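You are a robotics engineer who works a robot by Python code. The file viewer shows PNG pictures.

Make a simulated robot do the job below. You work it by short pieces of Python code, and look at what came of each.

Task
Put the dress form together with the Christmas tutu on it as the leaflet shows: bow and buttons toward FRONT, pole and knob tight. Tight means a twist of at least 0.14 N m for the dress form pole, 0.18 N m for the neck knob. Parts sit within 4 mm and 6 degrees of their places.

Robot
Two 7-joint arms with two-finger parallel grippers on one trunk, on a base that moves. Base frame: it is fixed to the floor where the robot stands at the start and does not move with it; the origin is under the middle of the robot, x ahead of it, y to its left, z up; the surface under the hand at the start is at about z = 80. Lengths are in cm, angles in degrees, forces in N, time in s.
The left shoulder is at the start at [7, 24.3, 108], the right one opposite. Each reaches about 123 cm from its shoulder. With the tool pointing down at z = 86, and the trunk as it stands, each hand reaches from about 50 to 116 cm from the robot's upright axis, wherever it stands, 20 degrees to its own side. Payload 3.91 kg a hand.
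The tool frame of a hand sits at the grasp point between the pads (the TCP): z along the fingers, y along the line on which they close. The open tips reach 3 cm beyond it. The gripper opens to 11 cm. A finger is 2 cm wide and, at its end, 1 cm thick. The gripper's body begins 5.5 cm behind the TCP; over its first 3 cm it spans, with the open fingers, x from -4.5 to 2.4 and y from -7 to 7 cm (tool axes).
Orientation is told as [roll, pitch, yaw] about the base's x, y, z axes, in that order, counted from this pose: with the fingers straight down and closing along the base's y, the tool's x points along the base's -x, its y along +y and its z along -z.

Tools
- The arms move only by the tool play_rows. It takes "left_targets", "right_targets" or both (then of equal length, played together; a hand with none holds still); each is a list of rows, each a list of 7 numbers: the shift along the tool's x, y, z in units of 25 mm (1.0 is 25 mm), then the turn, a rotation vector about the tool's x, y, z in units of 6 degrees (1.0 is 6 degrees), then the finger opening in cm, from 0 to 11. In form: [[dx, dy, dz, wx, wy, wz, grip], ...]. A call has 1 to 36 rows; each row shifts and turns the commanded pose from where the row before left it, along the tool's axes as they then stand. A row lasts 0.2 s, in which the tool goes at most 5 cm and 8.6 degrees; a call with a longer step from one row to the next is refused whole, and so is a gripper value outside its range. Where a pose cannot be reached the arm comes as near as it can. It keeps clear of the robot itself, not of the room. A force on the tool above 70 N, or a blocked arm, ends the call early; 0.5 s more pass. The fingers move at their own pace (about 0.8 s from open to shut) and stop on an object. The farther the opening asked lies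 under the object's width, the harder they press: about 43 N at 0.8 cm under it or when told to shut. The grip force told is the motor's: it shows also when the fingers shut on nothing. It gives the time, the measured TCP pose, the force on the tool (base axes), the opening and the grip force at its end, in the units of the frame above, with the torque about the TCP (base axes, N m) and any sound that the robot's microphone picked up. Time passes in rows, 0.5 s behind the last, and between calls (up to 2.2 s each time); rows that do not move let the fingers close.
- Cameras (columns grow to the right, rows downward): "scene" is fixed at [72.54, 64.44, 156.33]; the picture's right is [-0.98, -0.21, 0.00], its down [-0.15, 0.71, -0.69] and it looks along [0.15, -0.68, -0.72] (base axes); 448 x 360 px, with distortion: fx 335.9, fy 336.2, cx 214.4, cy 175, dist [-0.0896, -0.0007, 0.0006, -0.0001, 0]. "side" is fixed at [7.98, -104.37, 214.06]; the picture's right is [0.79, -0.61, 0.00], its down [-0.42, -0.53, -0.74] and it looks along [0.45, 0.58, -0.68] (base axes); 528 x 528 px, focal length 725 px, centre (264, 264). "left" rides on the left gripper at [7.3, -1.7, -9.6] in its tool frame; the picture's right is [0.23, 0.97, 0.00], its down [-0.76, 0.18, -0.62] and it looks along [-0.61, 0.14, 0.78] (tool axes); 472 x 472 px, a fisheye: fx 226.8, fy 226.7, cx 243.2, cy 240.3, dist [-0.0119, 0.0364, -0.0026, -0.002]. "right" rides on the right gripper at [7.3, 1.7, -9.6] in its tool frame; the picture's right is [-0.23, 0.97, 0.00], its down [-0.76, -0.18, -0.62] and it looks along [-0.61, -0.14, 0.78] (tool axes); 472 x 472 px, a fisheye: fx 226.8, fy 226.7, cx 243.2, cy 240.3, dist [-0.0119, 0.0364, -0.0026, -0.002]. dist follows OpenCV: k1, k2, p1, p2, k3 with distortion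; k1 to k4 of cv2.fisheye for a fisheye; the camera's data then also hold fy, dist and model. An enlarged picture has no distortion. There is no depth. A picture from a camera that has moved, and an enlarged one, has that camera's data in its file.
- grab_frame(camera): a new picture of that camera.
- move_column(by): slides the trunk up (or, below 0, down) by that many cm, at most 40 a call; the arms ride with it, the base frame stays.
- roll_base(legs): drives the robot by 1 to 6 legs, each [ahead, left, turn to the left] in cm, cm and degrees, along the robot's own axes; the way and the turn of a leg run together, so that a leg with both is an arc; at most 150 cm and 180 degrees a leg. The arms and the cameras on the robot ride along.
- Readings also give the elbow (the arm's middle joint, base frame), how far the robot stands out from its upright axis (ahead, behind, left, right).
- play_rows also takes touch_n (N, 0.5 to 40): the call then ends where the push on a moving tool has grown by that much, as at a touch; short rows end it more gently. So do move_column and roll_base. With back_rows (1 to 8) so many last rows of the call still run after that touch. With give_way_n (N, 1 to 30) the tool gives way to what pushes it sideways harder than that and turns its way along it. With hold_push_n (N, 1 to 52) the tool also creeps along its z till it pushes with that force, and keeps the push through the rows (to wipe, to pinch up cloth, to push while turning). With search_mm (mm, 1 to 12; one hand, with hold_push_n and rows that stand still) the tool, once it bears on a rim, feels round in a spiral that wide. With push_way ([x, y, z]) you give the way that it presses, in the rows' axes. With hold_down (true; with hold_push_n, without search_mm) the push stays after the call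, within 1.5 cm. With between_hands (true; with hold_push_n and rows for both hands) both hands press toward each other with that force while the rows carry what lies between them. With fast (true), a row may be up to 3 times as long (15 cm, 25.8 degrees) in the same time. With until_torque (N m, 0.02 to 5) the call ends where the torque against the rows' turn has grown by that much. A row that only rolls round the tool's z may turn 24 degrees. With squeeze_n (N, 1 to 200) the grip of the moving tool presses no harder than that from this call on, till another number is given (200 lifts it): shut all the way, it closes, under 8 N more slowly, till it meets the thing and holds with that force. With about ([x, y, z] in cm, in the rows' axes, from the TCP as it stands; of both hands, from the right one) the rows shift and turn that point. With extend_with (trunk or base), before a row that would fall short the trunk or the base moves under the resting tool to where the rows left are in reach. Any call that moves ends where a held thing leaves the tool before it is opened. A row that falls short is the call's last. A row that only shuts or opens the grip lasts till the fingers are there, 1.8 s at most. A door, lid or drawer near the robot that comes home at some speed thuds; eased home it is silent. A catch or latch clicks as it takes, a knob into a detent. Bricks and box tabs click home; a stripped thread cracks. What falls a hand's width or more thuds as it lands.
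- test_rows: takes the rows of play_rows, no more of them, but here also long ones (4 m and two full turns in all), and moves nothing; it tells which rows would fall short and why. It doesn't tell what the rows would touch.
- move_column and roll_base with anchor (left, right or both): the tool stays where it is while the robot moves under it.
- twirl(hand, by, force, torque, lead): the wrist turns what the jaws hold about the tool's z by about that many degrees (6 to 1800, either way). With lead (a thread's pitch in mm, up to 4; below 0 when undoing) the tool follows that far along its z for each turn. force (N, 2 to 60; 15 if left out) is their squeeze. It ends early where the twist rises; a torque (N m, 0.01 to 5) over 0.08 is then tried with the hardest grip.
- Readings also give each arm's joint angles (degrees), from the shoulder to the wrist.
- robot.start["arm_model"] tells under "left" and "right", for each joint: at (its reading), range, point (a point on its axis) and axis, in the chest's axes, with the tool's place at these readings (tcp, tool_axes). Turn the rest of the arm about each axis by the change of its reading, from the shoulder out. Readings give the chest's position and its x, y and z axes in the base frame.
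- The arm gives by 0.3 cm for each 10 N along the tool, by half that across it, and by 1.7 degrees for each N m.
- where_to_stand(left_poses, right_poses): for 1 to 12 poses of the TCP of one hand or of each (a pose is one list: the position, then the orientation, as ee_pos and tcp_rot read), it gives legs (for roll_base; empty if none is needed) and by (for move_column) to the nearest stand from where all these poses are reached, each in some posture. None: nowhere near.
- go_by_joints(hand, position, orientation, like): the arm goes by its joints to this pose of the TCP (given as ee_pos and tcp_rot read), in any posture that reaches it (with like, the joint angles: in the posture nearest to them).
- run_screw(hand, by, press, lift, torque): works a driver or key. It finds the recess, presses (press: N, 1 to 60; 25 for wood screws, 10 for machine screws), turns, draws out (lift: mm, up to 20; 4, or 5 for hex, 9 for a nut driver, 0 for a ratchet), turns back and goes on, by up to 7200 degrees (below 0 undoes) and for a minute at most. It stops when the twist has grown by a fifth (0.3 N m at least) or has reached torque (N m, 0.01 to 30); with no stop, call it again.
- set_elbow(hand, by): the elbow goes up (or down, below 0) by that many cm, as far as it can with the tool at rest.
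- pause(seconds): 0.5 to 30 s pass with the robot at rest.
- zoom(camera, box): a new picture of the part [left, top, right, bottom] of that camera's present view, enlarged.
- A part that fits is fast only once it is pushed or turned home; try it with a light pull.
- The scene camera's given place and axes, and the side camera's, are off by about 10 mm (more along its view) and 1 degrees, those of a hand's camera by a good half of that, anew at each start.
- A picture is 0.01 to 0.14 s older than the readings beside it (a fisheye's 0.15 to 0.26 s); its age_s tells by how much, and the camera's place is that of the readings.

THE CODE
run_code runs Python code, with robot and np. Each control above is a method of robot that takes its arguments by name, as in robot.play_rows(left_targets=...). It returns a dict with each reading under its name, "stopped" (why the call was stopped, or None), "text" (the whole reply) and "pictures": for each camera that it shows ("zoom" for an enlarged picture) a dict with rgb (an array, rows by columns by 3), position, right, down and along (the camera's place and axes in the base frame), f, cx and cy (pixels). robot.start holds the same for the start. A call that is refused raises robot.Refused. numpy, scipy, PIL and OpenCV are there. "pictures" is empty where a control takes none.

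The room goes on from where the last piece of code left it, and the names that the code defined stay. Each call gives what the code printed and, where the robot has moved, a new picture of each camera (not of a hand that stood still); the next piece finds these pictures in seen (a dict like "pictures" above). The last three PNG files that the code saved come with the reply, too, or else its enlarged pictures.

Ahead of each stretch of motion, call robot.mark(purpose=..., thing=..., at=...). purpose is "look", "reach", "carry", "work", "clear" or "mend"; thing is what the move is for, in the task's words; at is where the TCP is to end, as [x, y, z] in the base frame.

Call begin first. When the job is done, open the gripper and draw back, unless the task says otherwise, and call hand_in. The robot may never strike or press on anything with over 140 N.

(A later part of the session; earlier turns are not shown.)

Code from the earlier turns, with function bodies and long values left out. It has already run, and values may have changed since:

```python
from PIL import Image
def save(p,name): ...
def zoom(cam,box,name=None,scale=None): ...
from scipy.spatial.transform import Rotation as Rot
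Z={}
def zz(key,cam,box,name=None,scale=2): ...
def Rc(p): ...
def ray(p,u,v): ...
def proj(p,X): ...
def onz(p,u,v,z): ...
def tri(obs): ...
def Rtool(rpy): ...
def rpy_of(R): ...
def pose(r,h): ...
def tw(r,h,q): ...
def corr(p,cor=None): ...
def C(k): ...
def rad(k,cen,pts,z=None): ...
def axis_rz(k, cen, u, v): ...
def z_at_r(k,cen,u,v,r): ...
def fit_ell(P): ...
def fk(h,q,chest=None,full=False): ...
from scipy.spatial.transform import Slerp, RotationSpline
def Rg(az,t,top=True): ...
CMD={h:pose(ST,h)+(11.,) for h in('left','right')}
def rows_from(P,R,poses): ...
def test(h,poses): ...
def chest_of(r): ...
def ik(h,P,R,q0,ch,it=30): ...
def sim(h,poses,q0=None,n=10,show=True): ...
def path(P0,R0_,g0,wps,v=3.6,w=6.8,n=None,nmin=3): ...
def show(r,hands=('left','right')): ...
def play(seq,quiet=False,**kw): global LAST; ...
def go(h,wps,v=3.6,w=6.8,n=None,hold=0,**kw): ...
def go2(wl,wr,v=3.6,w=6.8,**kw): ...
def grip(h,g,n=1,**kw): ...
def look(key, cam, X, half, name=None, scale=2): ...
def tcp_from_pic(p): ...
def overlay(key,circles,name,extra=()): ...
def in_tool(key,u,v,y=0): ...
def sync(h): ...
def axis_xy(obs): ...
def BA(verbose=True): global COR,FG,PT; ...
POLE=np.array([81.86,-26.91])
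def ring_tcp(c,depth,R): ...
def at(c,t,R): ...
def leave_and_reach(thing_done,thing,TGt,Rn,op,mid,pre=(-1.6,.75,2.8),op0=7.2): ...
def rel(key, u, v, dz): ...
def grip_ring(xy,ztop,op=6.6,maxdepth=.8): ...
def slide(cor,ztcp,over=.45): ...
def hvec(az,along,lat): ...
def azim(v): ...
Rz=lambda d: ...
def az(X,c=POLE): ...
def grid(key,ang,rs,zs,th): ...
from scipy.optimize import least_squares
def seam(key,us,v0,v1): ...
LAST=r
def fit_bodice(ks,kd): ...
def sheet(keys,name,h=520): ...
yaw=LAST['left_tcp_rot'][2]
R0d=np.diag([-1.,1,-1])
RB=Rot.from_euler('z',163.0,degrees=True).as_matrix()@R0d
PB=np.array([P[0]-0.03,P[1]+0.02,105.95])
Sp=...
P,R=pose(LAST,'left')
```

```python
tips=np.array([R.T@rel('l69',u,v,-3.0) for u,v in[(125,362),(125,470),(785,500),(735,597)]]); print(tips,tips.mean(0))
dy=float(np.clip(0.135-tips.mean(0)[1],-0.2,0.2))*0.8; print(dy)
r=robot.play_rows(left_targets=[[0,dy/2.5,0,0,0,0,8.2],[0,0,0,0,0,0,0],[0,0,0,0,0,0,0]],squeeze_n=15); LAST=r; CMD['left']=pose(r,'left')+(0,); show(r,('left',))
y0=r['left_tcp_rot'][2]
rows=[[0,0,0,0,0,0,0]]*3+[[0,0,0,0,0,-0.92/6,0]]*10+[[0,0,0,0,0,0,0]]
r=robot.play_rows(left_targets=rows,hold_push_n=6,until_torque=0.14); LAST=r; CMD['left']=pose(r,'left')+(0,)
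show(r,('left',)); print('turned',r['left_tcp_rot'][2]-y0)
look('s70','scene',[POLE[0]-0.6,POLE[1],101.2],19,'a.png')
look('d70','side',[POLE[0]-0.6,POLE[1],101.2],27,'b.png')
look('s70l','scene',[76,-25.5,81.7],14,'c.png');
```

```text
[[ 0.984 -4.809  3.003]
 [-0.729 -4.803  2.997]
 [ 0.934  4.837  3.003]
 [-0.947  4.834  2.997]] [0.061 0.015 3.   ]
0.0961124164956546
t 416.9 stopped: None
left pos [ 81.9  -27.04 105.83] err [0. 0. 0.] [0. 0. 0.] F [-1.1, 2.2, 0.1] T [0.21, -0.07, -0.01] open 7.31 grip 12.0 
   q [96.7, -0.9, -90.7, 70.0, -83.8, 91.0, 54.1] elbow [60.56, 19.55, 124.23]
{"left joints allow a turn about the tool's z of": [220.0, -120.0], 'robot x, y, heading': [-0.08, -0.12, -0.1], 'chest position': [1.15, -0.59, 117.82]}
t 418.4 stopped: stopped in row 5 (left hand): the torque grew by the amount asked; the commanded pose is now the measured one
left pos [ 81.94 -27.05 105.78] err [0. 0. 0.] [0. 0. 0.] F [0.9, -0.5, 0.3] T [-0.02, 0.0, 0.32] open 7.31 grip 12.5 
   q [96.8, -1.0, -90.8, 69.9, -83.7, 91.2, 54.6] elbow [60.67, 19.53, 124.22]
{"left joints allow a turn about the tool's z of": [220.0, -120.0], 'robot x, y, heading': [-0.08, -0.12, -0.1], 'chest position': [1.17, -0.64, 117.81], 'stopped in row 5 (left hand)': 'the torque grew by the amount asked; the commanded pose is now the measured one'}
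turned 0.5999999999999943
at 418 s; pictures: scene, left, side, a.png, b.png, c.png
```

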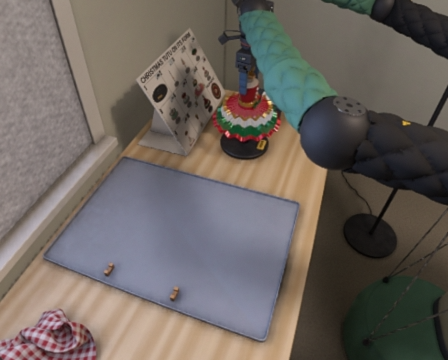

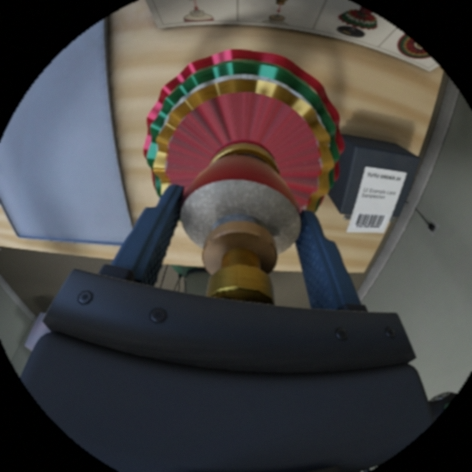

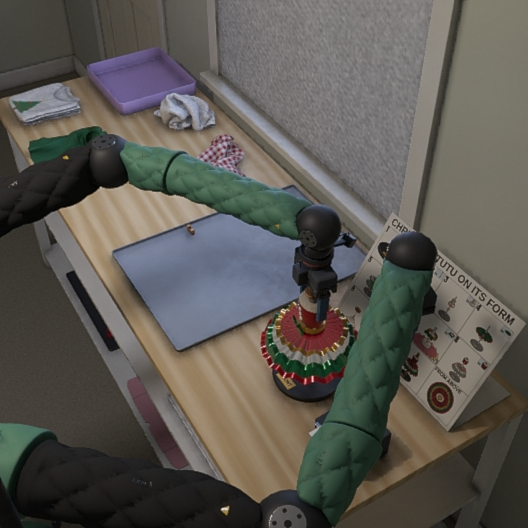

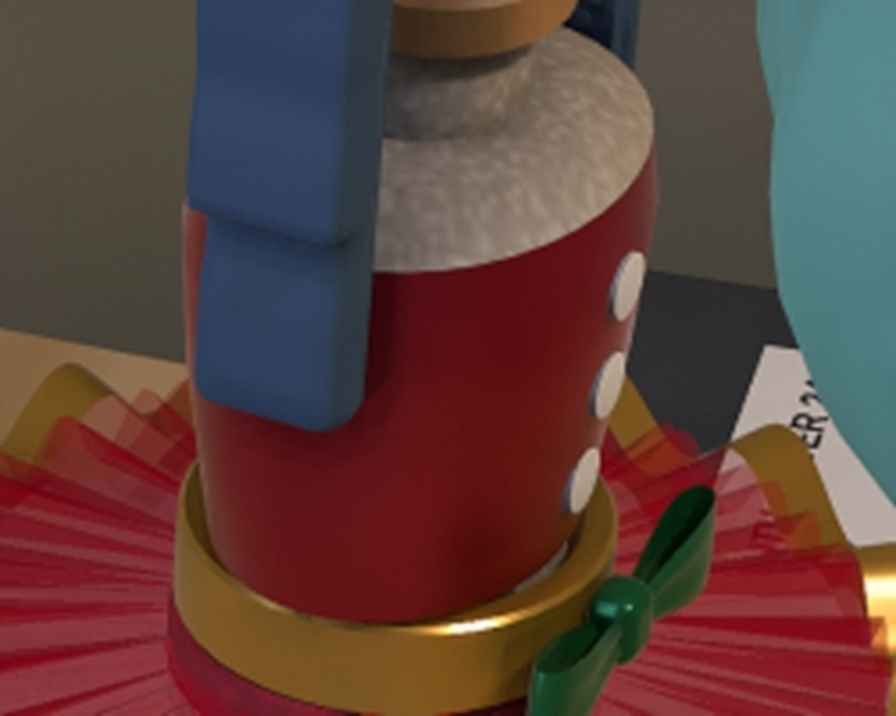

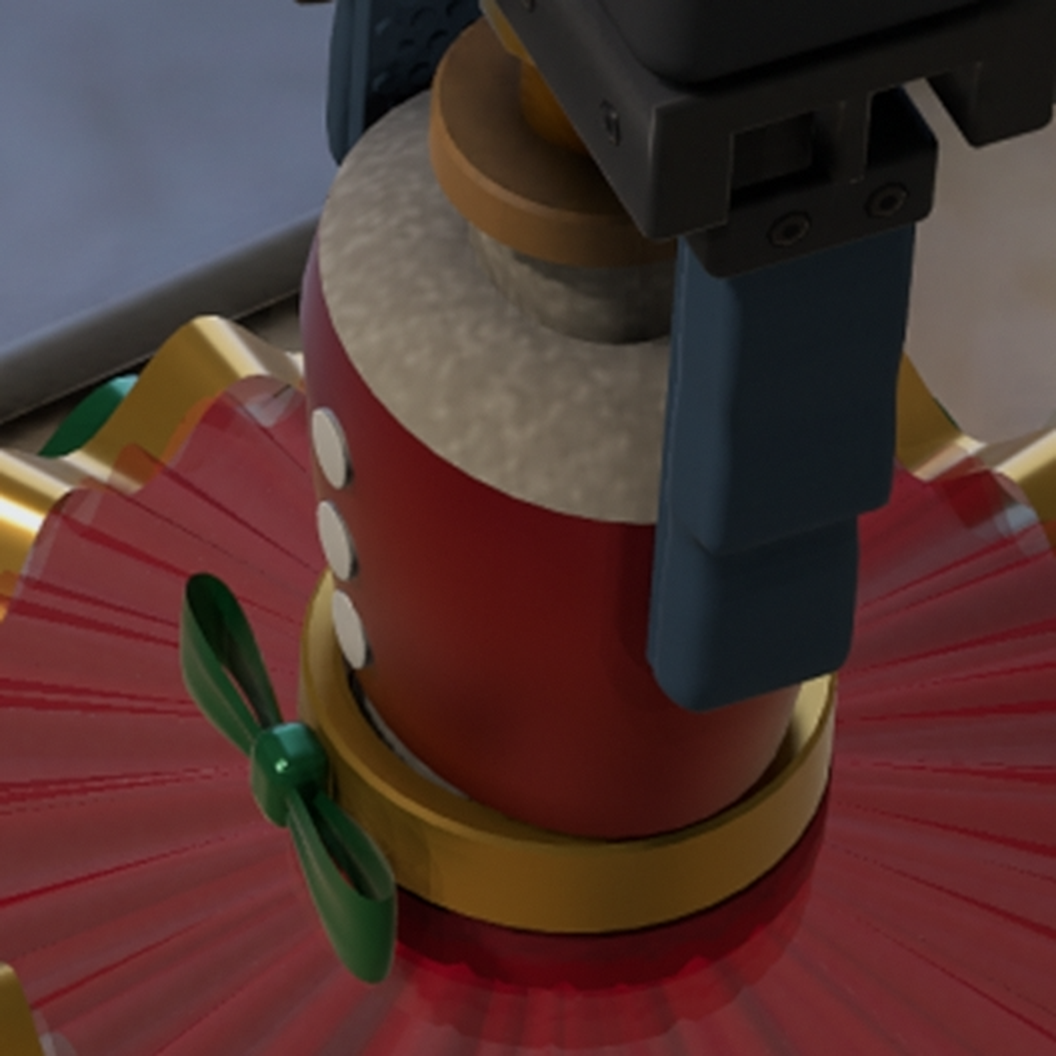

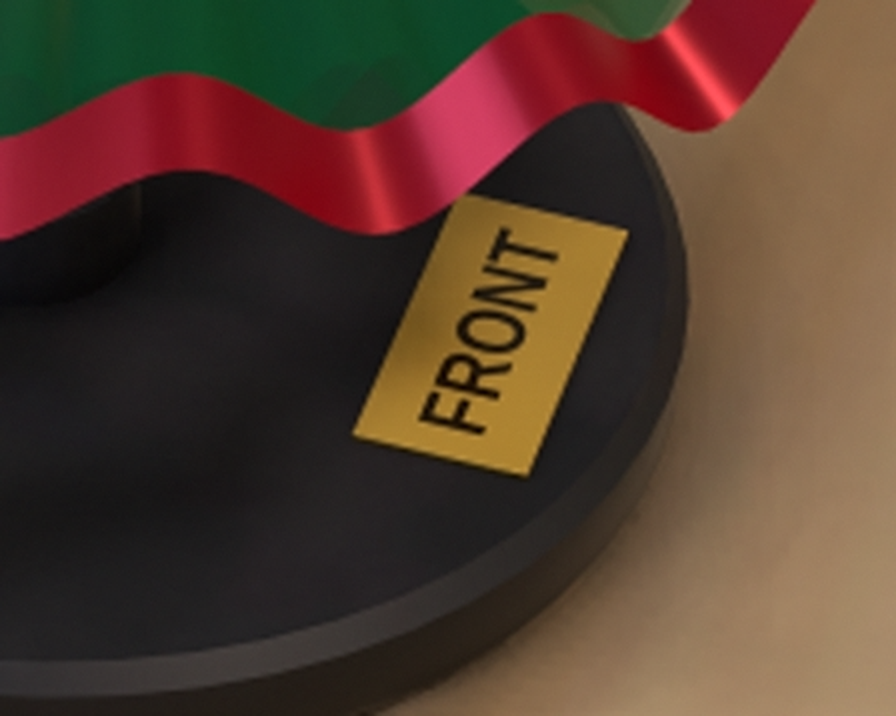

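```python
y0=LAST['left_tcp_rot'][2]
rows=[[0,0,0,0,0,0,0]]*2+[[0,0,0,0,0,-0.97/6,0]]*12
r=robot.play_rows(left_targets=rows,hold_push_n=6,until_torque=0.8); LAST=r; CMD['left']=pose(r,'left')+(0,)
show(r,('left',)); print('turned',r['left_tcp_rot'][2]-y0)
look('s71','scene',[POLE[0]-0.6,POLE[1],101.2],19,'a.png')
look('d71','side',[POLE[0]-0.6,POLE[1],101.2],27,'b.png')
look('s71l','scene',[76,-25.5,81.7],14,'c.png');
```

```text
t 421.7 stopped: None
left pos [ 81.58 -26.82 105.33] err [0. 0. 0.] [0. 0. 0.] F [0.1, 0.4, 3.7] T [-0.09, 0.03, -0.21] open 7.18 grip 11.6 
   q [96.7, -0.9, -91.2, 69.9, -83.5, 90.7, 65.7] elbow [60.78, 19.61, 124.13]
{"left joints allow a turn about the tool's z of": [230.0, -110.0], 'robot x, y, heading': [-0.08, -0.12, -0.1], 'chest position': [1.12, -0.62, 117.83]}
turned 11.100000000000023
at 422 s; pictures: scene, left, side, a.png, b.png, c.png
```

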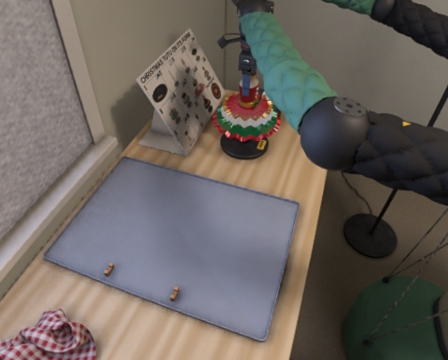

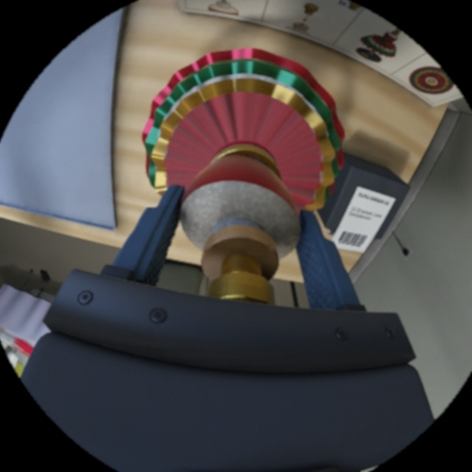

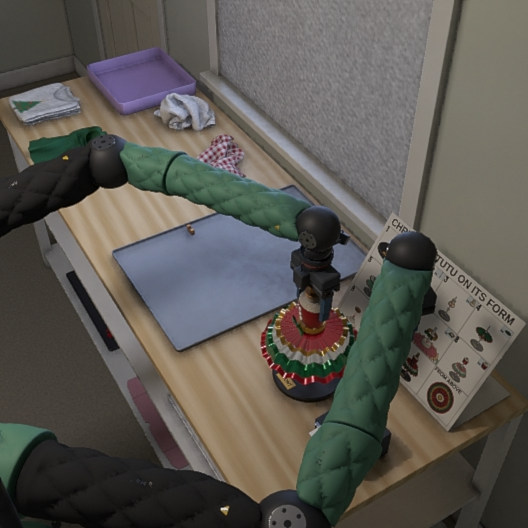

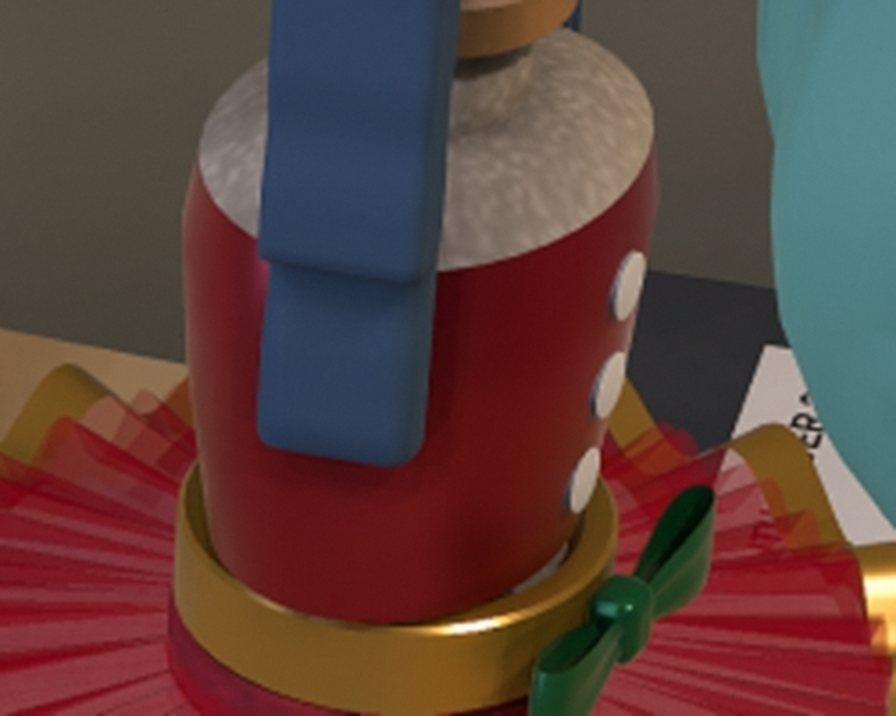

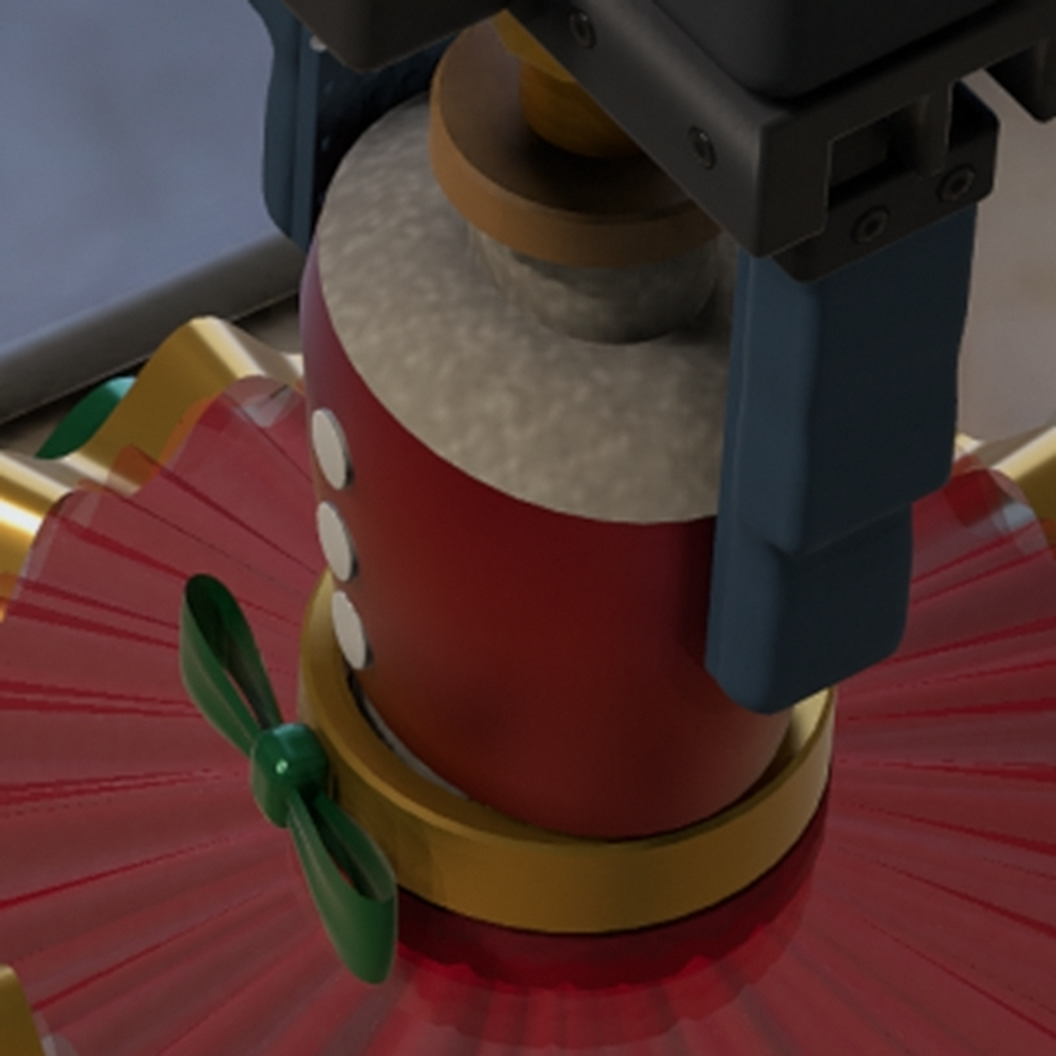

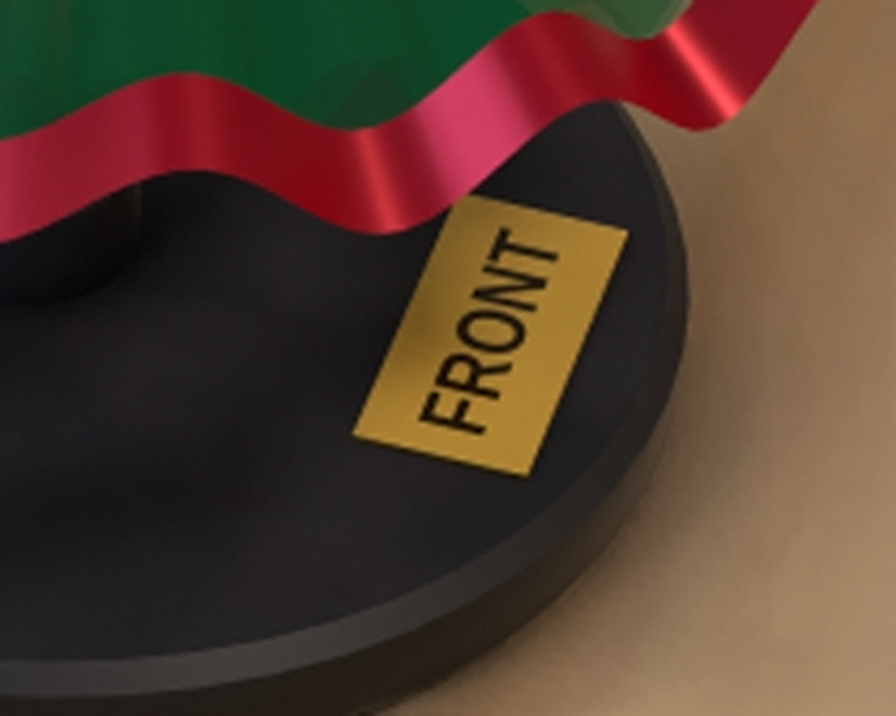

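```python
robot.mark(purpose='mend',thing='neck knob',at=[81.8,-26.87,111.9])
r=grip('left',8.6,n=1)
sync('left'); P,R,_=CMD['left']
RN=Rot.from_euler('z',162.9,degrees=True).as_matrix()@R0d
Rm=Slerp([0,1],Rot.from_matrix([R,RN]))(0.5).as_matrix()
r=go('left',[((81.75,-26.86,108.8),Rm,8.2),((81.8,-26.87,111.85),RN,4.4)],v=1.3,w=5,hold=2)
P,R=pose(LAST,'left')
look('l72','left',[P[0],P[1],P[2]-2.1],40,'c.png')
look('s72','scene',[POLE[0],POLE[1],109],16,'a.png')
look('d72','side',[POLE[0],POLE[1],109],22,'b.png');
```

```text
t 422.6 stopped: None
left pos [ 81.73 -26.82 105.24] err [ 0.15  0.   -0.09] [ 0.1 -0.  -0. ] F [0.0, 0.1, -0.6] T [0.01, -0.01, 0.0] open 8.59 grip 0.1 
   q [96.6, -1.0, -91.3, 69.9, -83.5, 90.7, 65.7] elbow [60.57, 19.79, 123.78]
{"left joints allow a turn about the tool's z of": [230.0, -110.0], 'robot x, y, heading': [-0.08, -0.12, -0.1], 'chest position': [1.15, -0.62, 117.82]}
t 425.2 stopped: None
left pos [ 81.83 -26.87 111.82] err [ 0.03  0.   -0.03] [-0.2 -0.4 -0. ] F [0.4, 0.6, 0.4] T [-0.03, -0.01, 0.0] open 5.93 grip 0.1 
   q [99.9, -1.2, -88.6, 68.7, -81.9, 93.9, 53.2] elbow [60.31, 19.3, 127.13]
{"left joints allow a turn about the tool's z of": [220.0, -120.0], 'robot x, y, heading': [-0.08, -0.12, -0.1], 'chest position': [1.15, -0.61, 117.83]}
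at 426 s; pictures: scene, left, side, c.png, a.png, b.png
```

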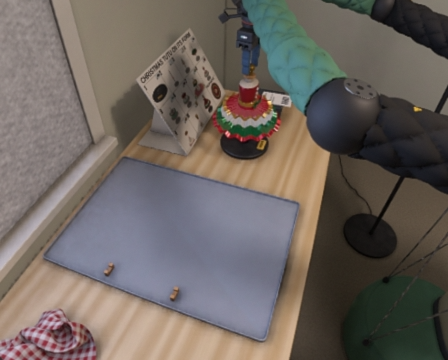

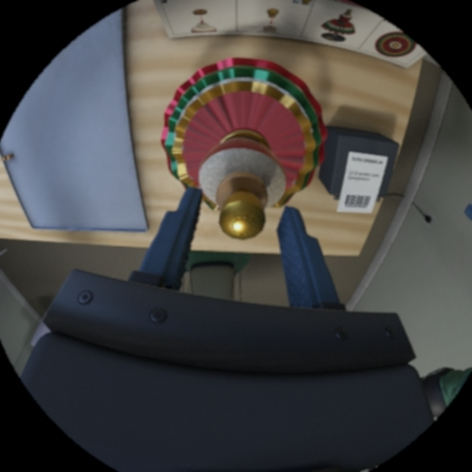

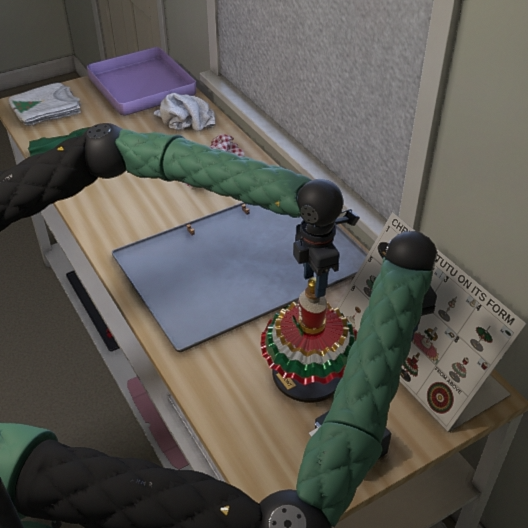

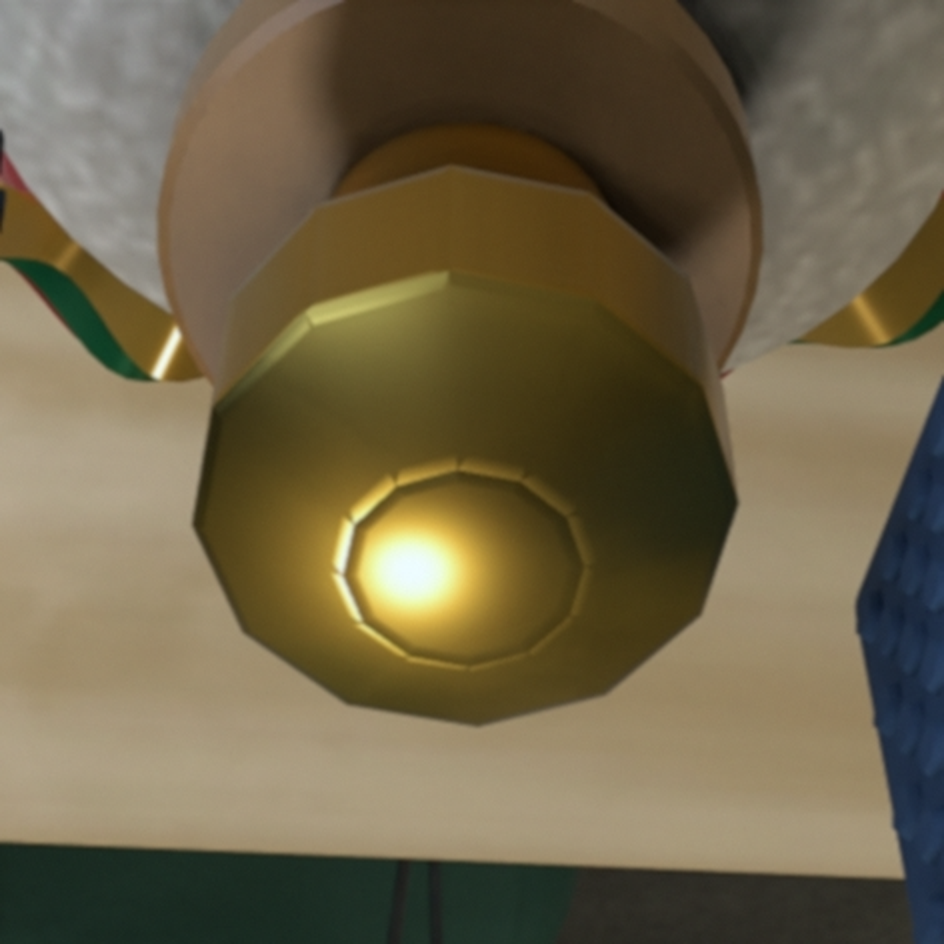

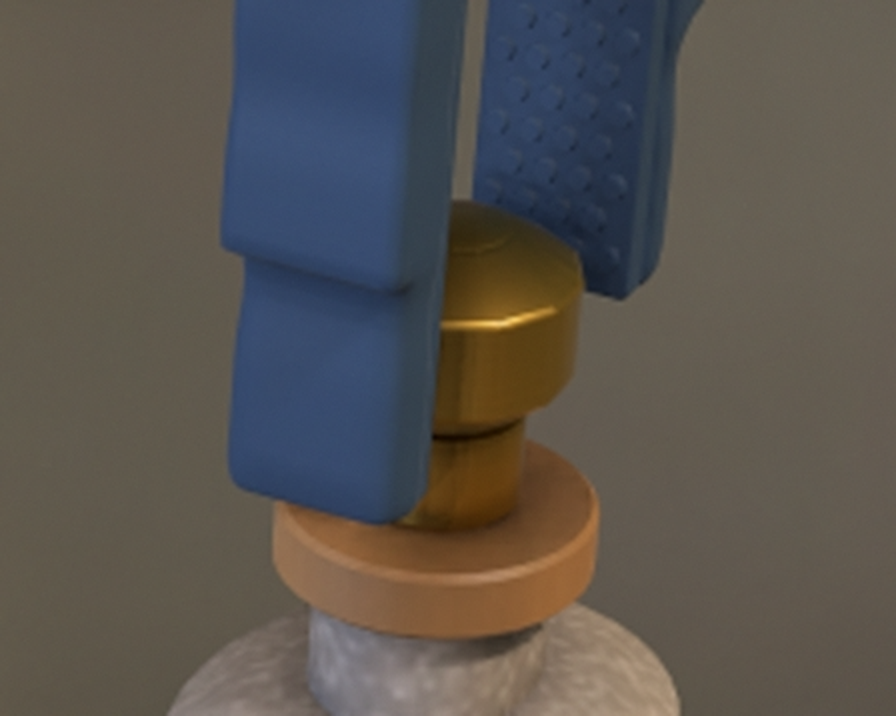

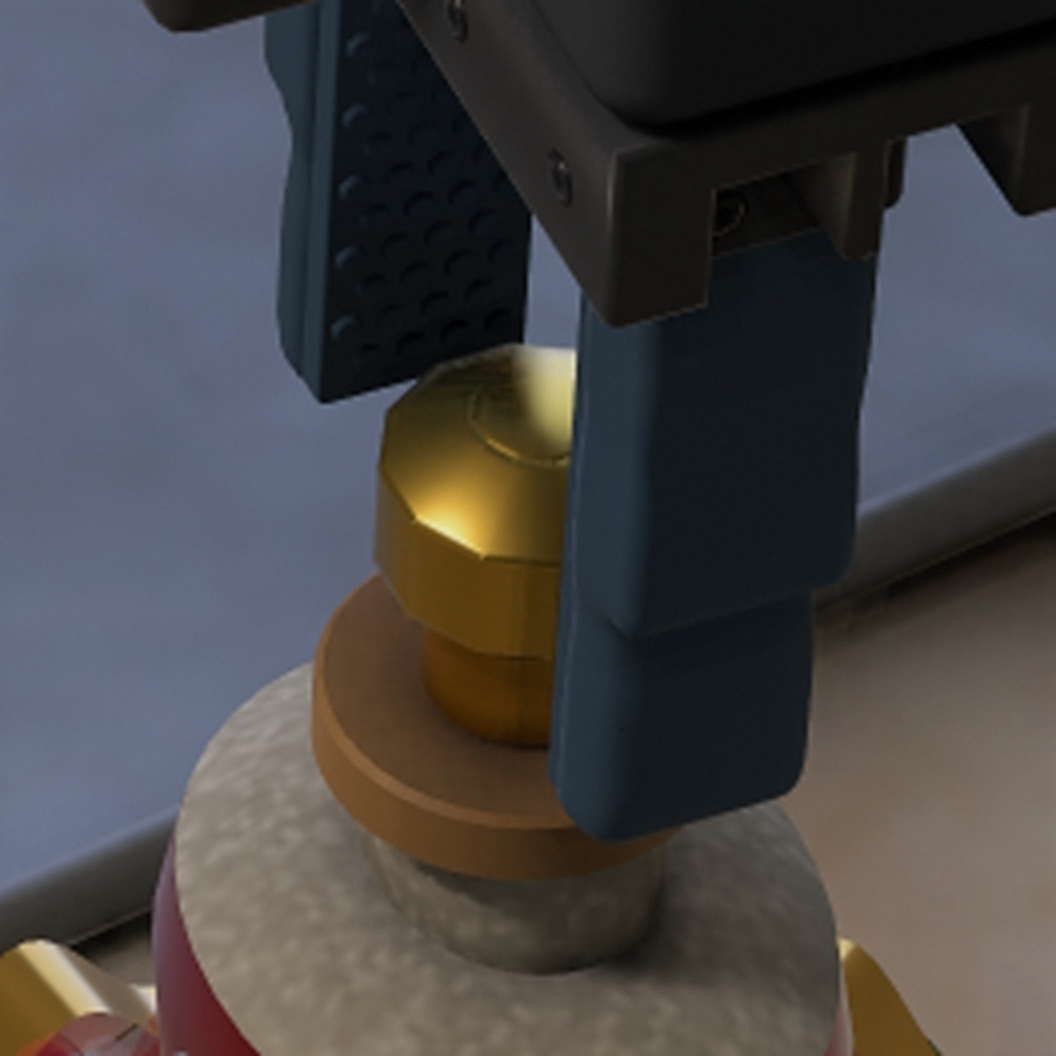

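```python
V4=[(448,270),(595,298),(700,388),(738,500),(702,613),(606,692),(478,725),(347,703),(244,632),(194,524),(213,405),(308,314)]
P,R=pose(LAST,'left'); c=R.T@np.array([rel('l72',u,v,-1.75) for u,v in V4]).mean(0); print(c)
r=robot.play_rows(left_targets=[[0,0,0,0,0,0,0]]*3,squeeze_n=40); LAST=r; CMD['left']=pose(r,'left')+(0,); show(r,('left',))
y0=r['left_tcp_rot'][2]
rows=[[0,0,0,0,0,0,0]]*2+[[0,0,0,0,0,-1.3/6,0]]*8
r=robot.play_rows(left_targets=rows,hold_push_n=10,until_torque=0.6); LAST=r; CMD['left']=pose(r,'left')+(0,)
show(r,('left',)); print('turned',r['left_tcp_rot'][2]-y0)
look('s73','scene',[POLE[0]-0.6,POLE[1],101.2],19,'a.png')
look('d73','side',[POLE[0]-0.6,POLE[1],101.2],27,'b.png')
look('s73l','scene',[76,-25.5,81.7],14,'c.png');
```

```text
[0.021 0.026 1.75 ]
t 426.9 stopped: None
left pos [ 81.89 -26.85 111.7 ] err [0. 0. 0.] [0. 0. 0.] F [0.9, -1.8, -0.2] T [0.04, -0.07, -0.04] open 2.64 grip 42.6 
   q [99.9, -1.2, -88.6, 68.6, -81.8, 94.1, 53.2] elbow [60.1, 19.37, 127.08]
{"left joints allow a turn about the tool's z of": [220.0, -120.0], 'robot x, y, heading': [-0.08, -0.12, -0.1], 'chest position': [1.27, -0.53, 117.82]}
t 429.2 stopped: None
left pos [ 81.88 -26.86 111.69] err [0. 0. 0.] [0. 0. 0.] F [-0.8, -0.8, 9.7] T [0.0, 0.03, -0.16] open 2.64 grip 42.9 
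   q [100.0, -1.3, -89.0, 68.4, -81.5, 93.8, 63.4] elbow [60.34, 19.18, 127.44]
{"left joints allow a turn about the tool's z of": [230.0, -110.0], 'robot x, y, heading': [-0.08, -0.12, -0.1], 'chest position': [1.25, -0.59, 117.78]}
turned 10.299999999999983
at 429 s; pictures: scene, left, side, a.png, b.png, c.png
```

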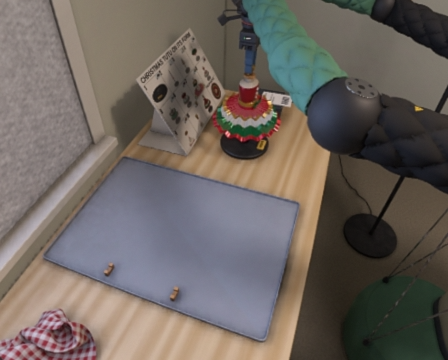

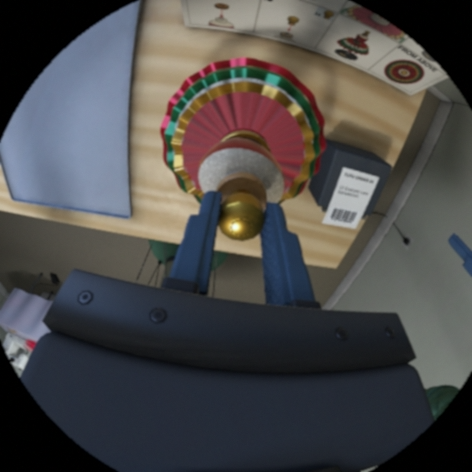

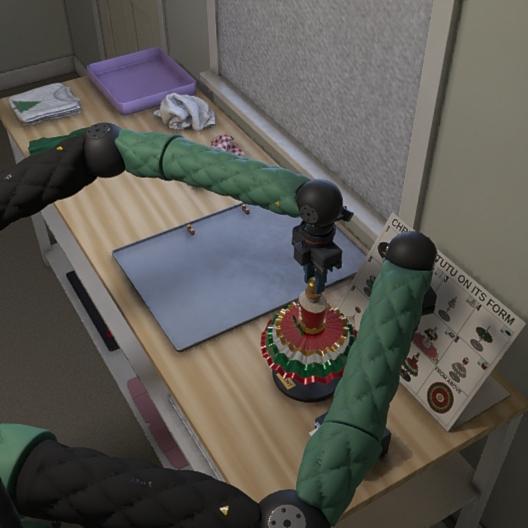

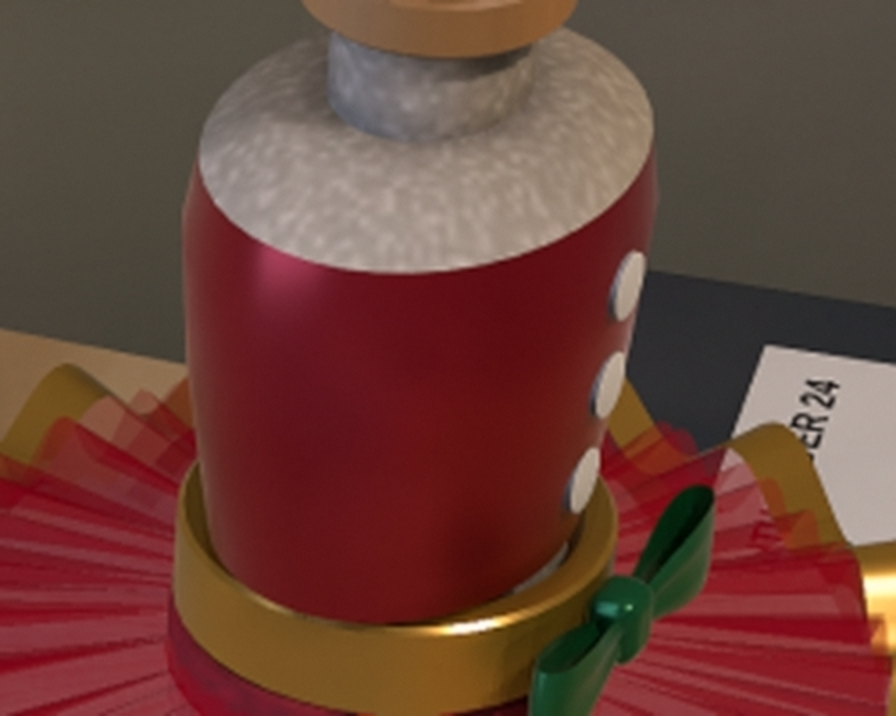

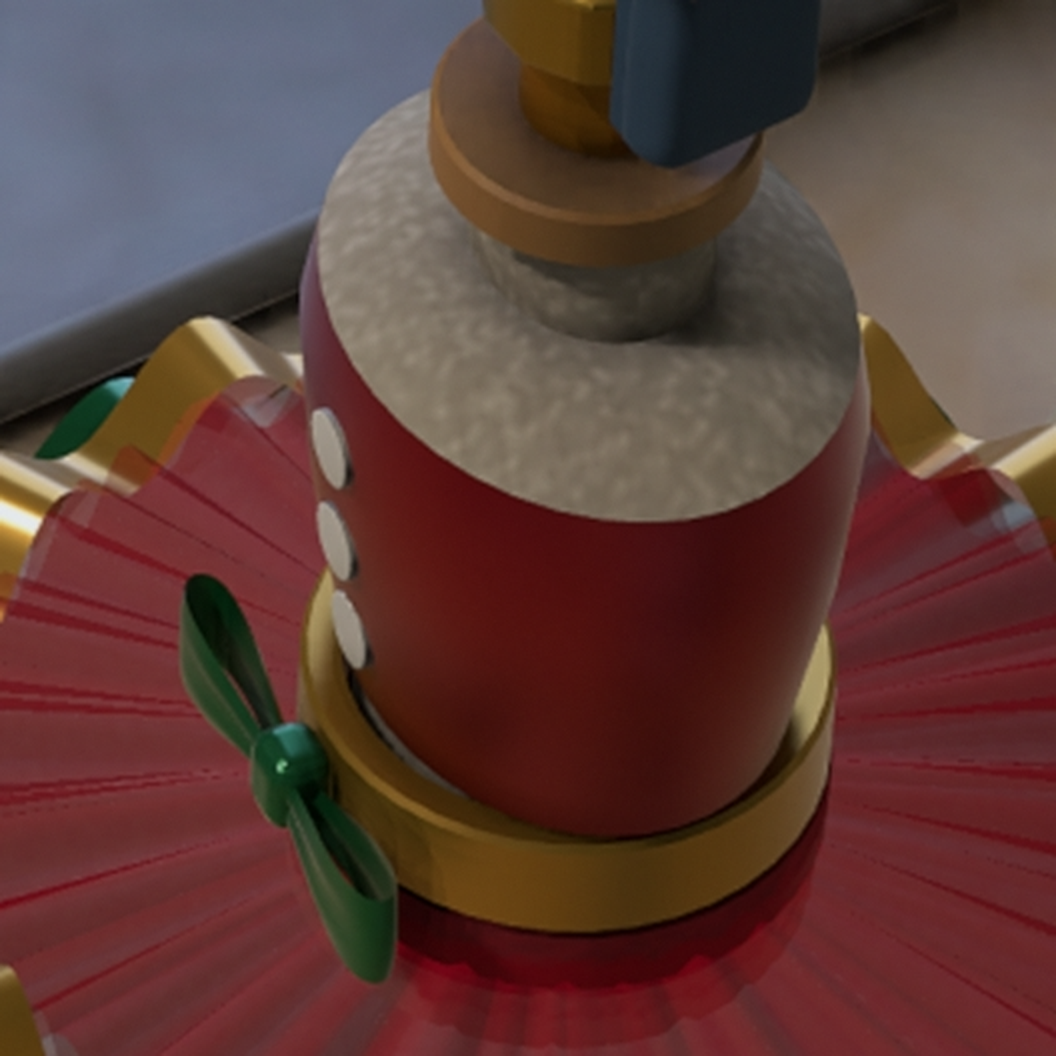

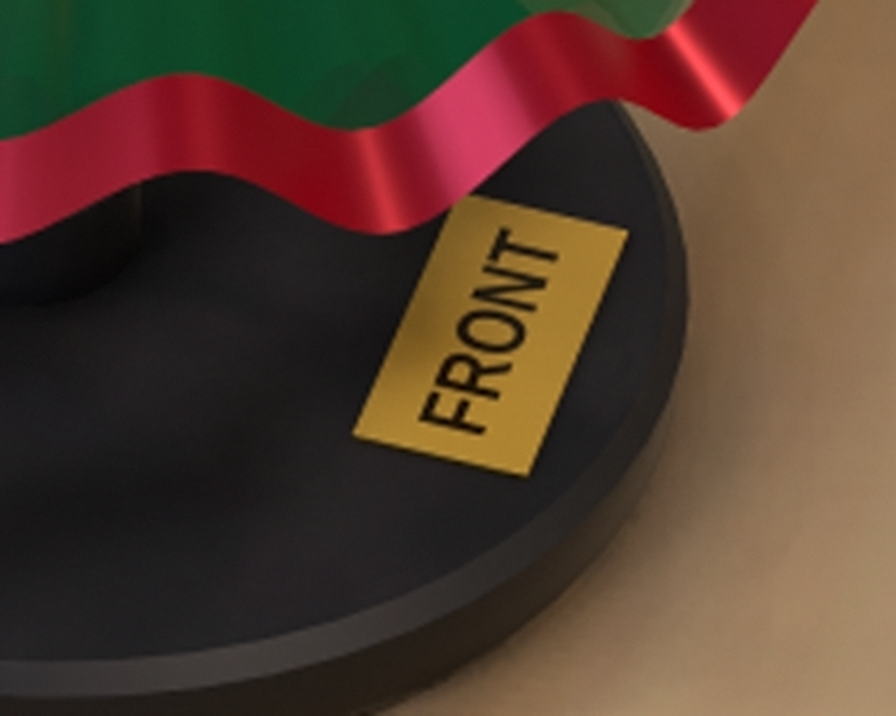

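```python
y0=LAST['left_tcp_rot'][2]; d=(222.9-y0)%360; print(d)
w=np.array([.5,1,1,1,1,1,.5]); w=w/w.sum()*d/6
r=robot.play_rows(left_targets=[[0,0,0,0,0,-x,0] for x in w],hold_push_n=3); LAST=r; CMD['left']=pose(r,'left')+(0,); show(r,('left',))
robot.mark(purpose='mend',thing='bodice with its buttons, sash with its bow',at=[81.82,-26.87,106.1])
r=grip('left',9.2,n=1)
sync('left')
RB=Rot.from_euler('z',162.0,degrees=True).as_matrix()@R0d
r=go('left',[((81.8,-26.87,106.15),RB,9.2)],v=1.2,w=7,hold=1)
P,R=pose(LAST,'left')
look('l74','left',[P[0],P[1],103.5],95,'c.png')
look('s74l','scene',[76,-25.5,81.7],14,'a.png');
```

```text
49.70000000000002
t 431.1 stopped: None
left pos [ 81.9  -26.86 111.71] err [0. 0. 0.] [0. 0. 0.] F [-0.9, 0.4, 2.4] T [-0.01, -0.02, -0.04] open 2.64 grip 43.1 
   q [101.4, -1.4, -91.0, 68.4, -79.5, 92.6, 113.2] elbow [59.74, 19.19, 128.42]
{"left joints allow a turn about the tool's z of": [280.0, -60.0], 'robot x, y, heading': [-0.08, -0.12, -0.1], 'chest position': [1.17, -0.59, 117.87]}
t 432.1 stopped: None
left pos [ 81.77 -26.81 111.75] err [-0.13  0.05  0.04] [0.1 0.1 0.1] F [-0.1, -0.4, 0.0] T [-0.02, 0.03, 0.01] open 9.21 grip 0.0 
   q [101.4, -1.3, -91.0, 68.6, -79.5, 92.6, 113.4] elbow [59.84, 19.21, 128.51]
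{"left joints allow a turn about the tool's z of": [280.0, -60.0], 'robot x, y, heading': [-0.08, -0.12, -0.1], 'chest position': [1.21, -0.6, 117.88]}
t 434.8 stopped: None
left pos [ 81.9  -26.96 106.01] err [ 0.1  -0.09 -0.14] [-0.  -0.1 -0.1] F [0.7, 0.9, -0.2] T [-0.02, 0.02, 0.02] open 9.21 grip 0.1 
   q [97.0, -1.0, -90.9, 69.8, -83.8, 91.0, 52.8] elbow [60.73, 19.84, 124.34]
{"left joints allow a turn about the tool's z of": [220.0, -120.0], 'robot x, y, heading': [-0.08, -0.12, -0.1], 'chest position': [1.22, -0.61, 117.88]}
at 435 s; pictures: scene, left, side, c.png, a.png
```

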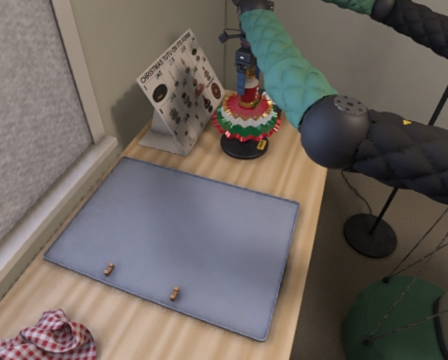

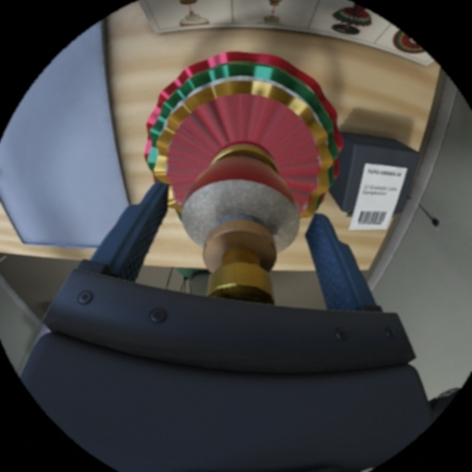

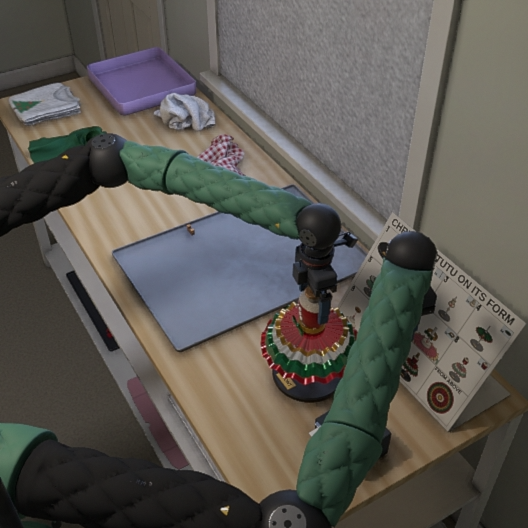

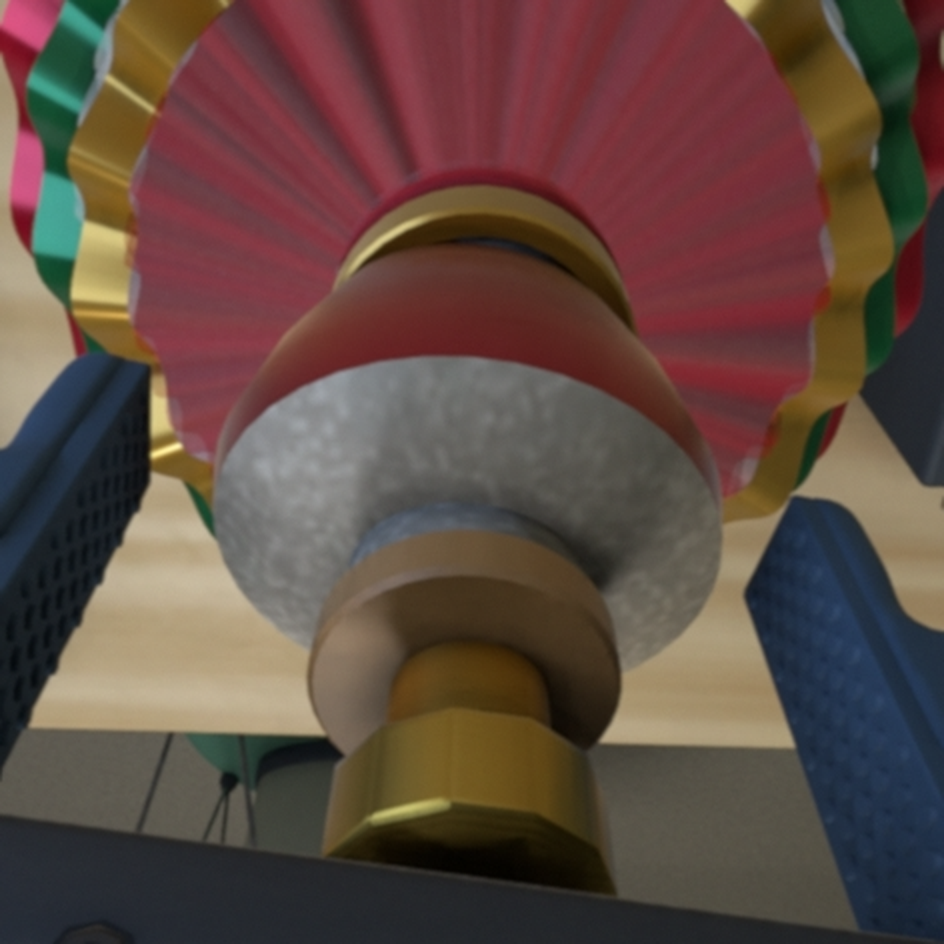

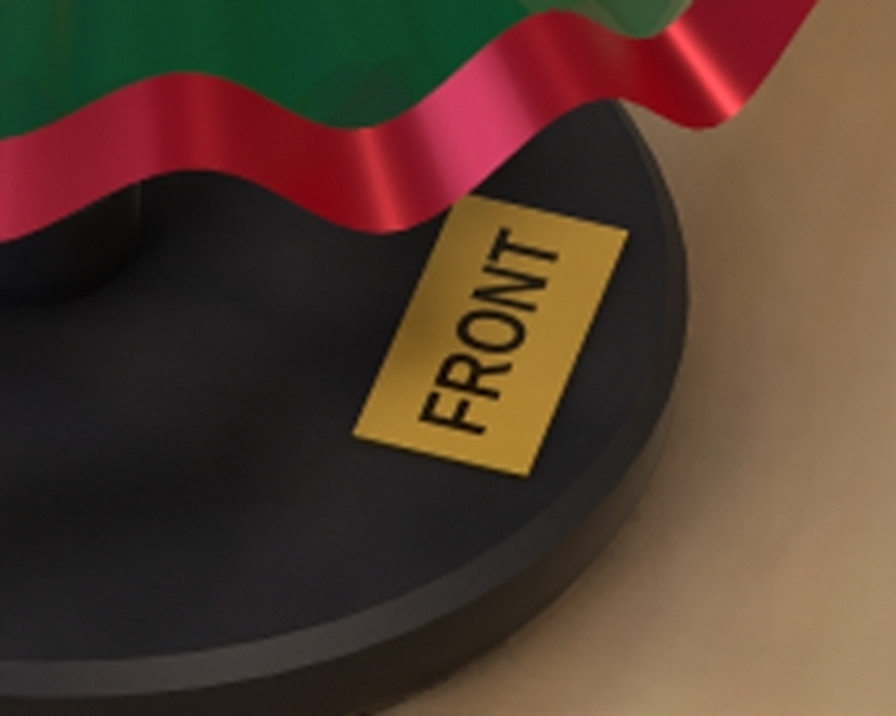

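```python
r=robot.play_rows(left_targets=[[0,0,0,0,0,0,0]]*3,squeeze_n=22); LAST=r; CMD['left']=pose(r,'left')+(0,); show(r,('left',))
y0=r['left_tcp_rot'][2]
rows=[[0,0,0,0,0,0,0]]*2+[[0,0,0,0,0,-0.95/6,0]]*10
r=robot.play_rows(left_targets=rows,hold_push_n=4,until_torque=0.22); LAST=r; CMD['left']=pose(r,'left')+(0,)
show(r,('left',)); print('turned',r['left_tcp_rot'][2]-y0)
look('s75','scene',[POLE[0]-0.6,POLE[1],101.2],19,'a.png')
look('d75','side',[POLE[0]-0.6,POLE[1],101.2],27,'b.png')
look('s75l','scene',[76,-25.5,81.7],14,'c.png');
```

```text
t 436.6 stopped: None
left pos [ 81.92 -26.9  105.92] err [0. 0. 0.] [0. 0. 0.] F [-0.3, 0.9, -0.1] T [0.0, -0.01, -0.04] open 7.3 grip 19.0 
   q [96.9, -0.9, -90.8, 69.8, -83.7, 90.8, 52.8] elbow [60.62, 19.49, 124.24]
{"left joints allow a turn about the tool's z of": [220.0, -120.0], 'robot x, y, heading': [-0.08, -0.12, -0.1], 'chest position': [1.29, -0.6, 117.78]}
t 439.4 stopped: None
left pos [ 81.91 -26.9  105.91] err [0. 0. 0.] [0. 0. 0.] F [-0.3, 0.6, 5.3] T [0.02, -0.04, -0.05] open 7.3 grip 19.3 
   q [97.0, -1.0, -91.0, 69.8, -83.5, 90.6, 62.1] elbow [60.49, 19.77, 124.36]
{"left joints allow a turn about the tool's z of": [230.0, -110.0], 'robot x, y, heading': [-0.08, -0.12, -0.1], 'chest position': [1.24, -0.58, 117.78]}
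turned 9.5
at 439 s; pictures: scene, left, side, a.png, b.png, c.png
```

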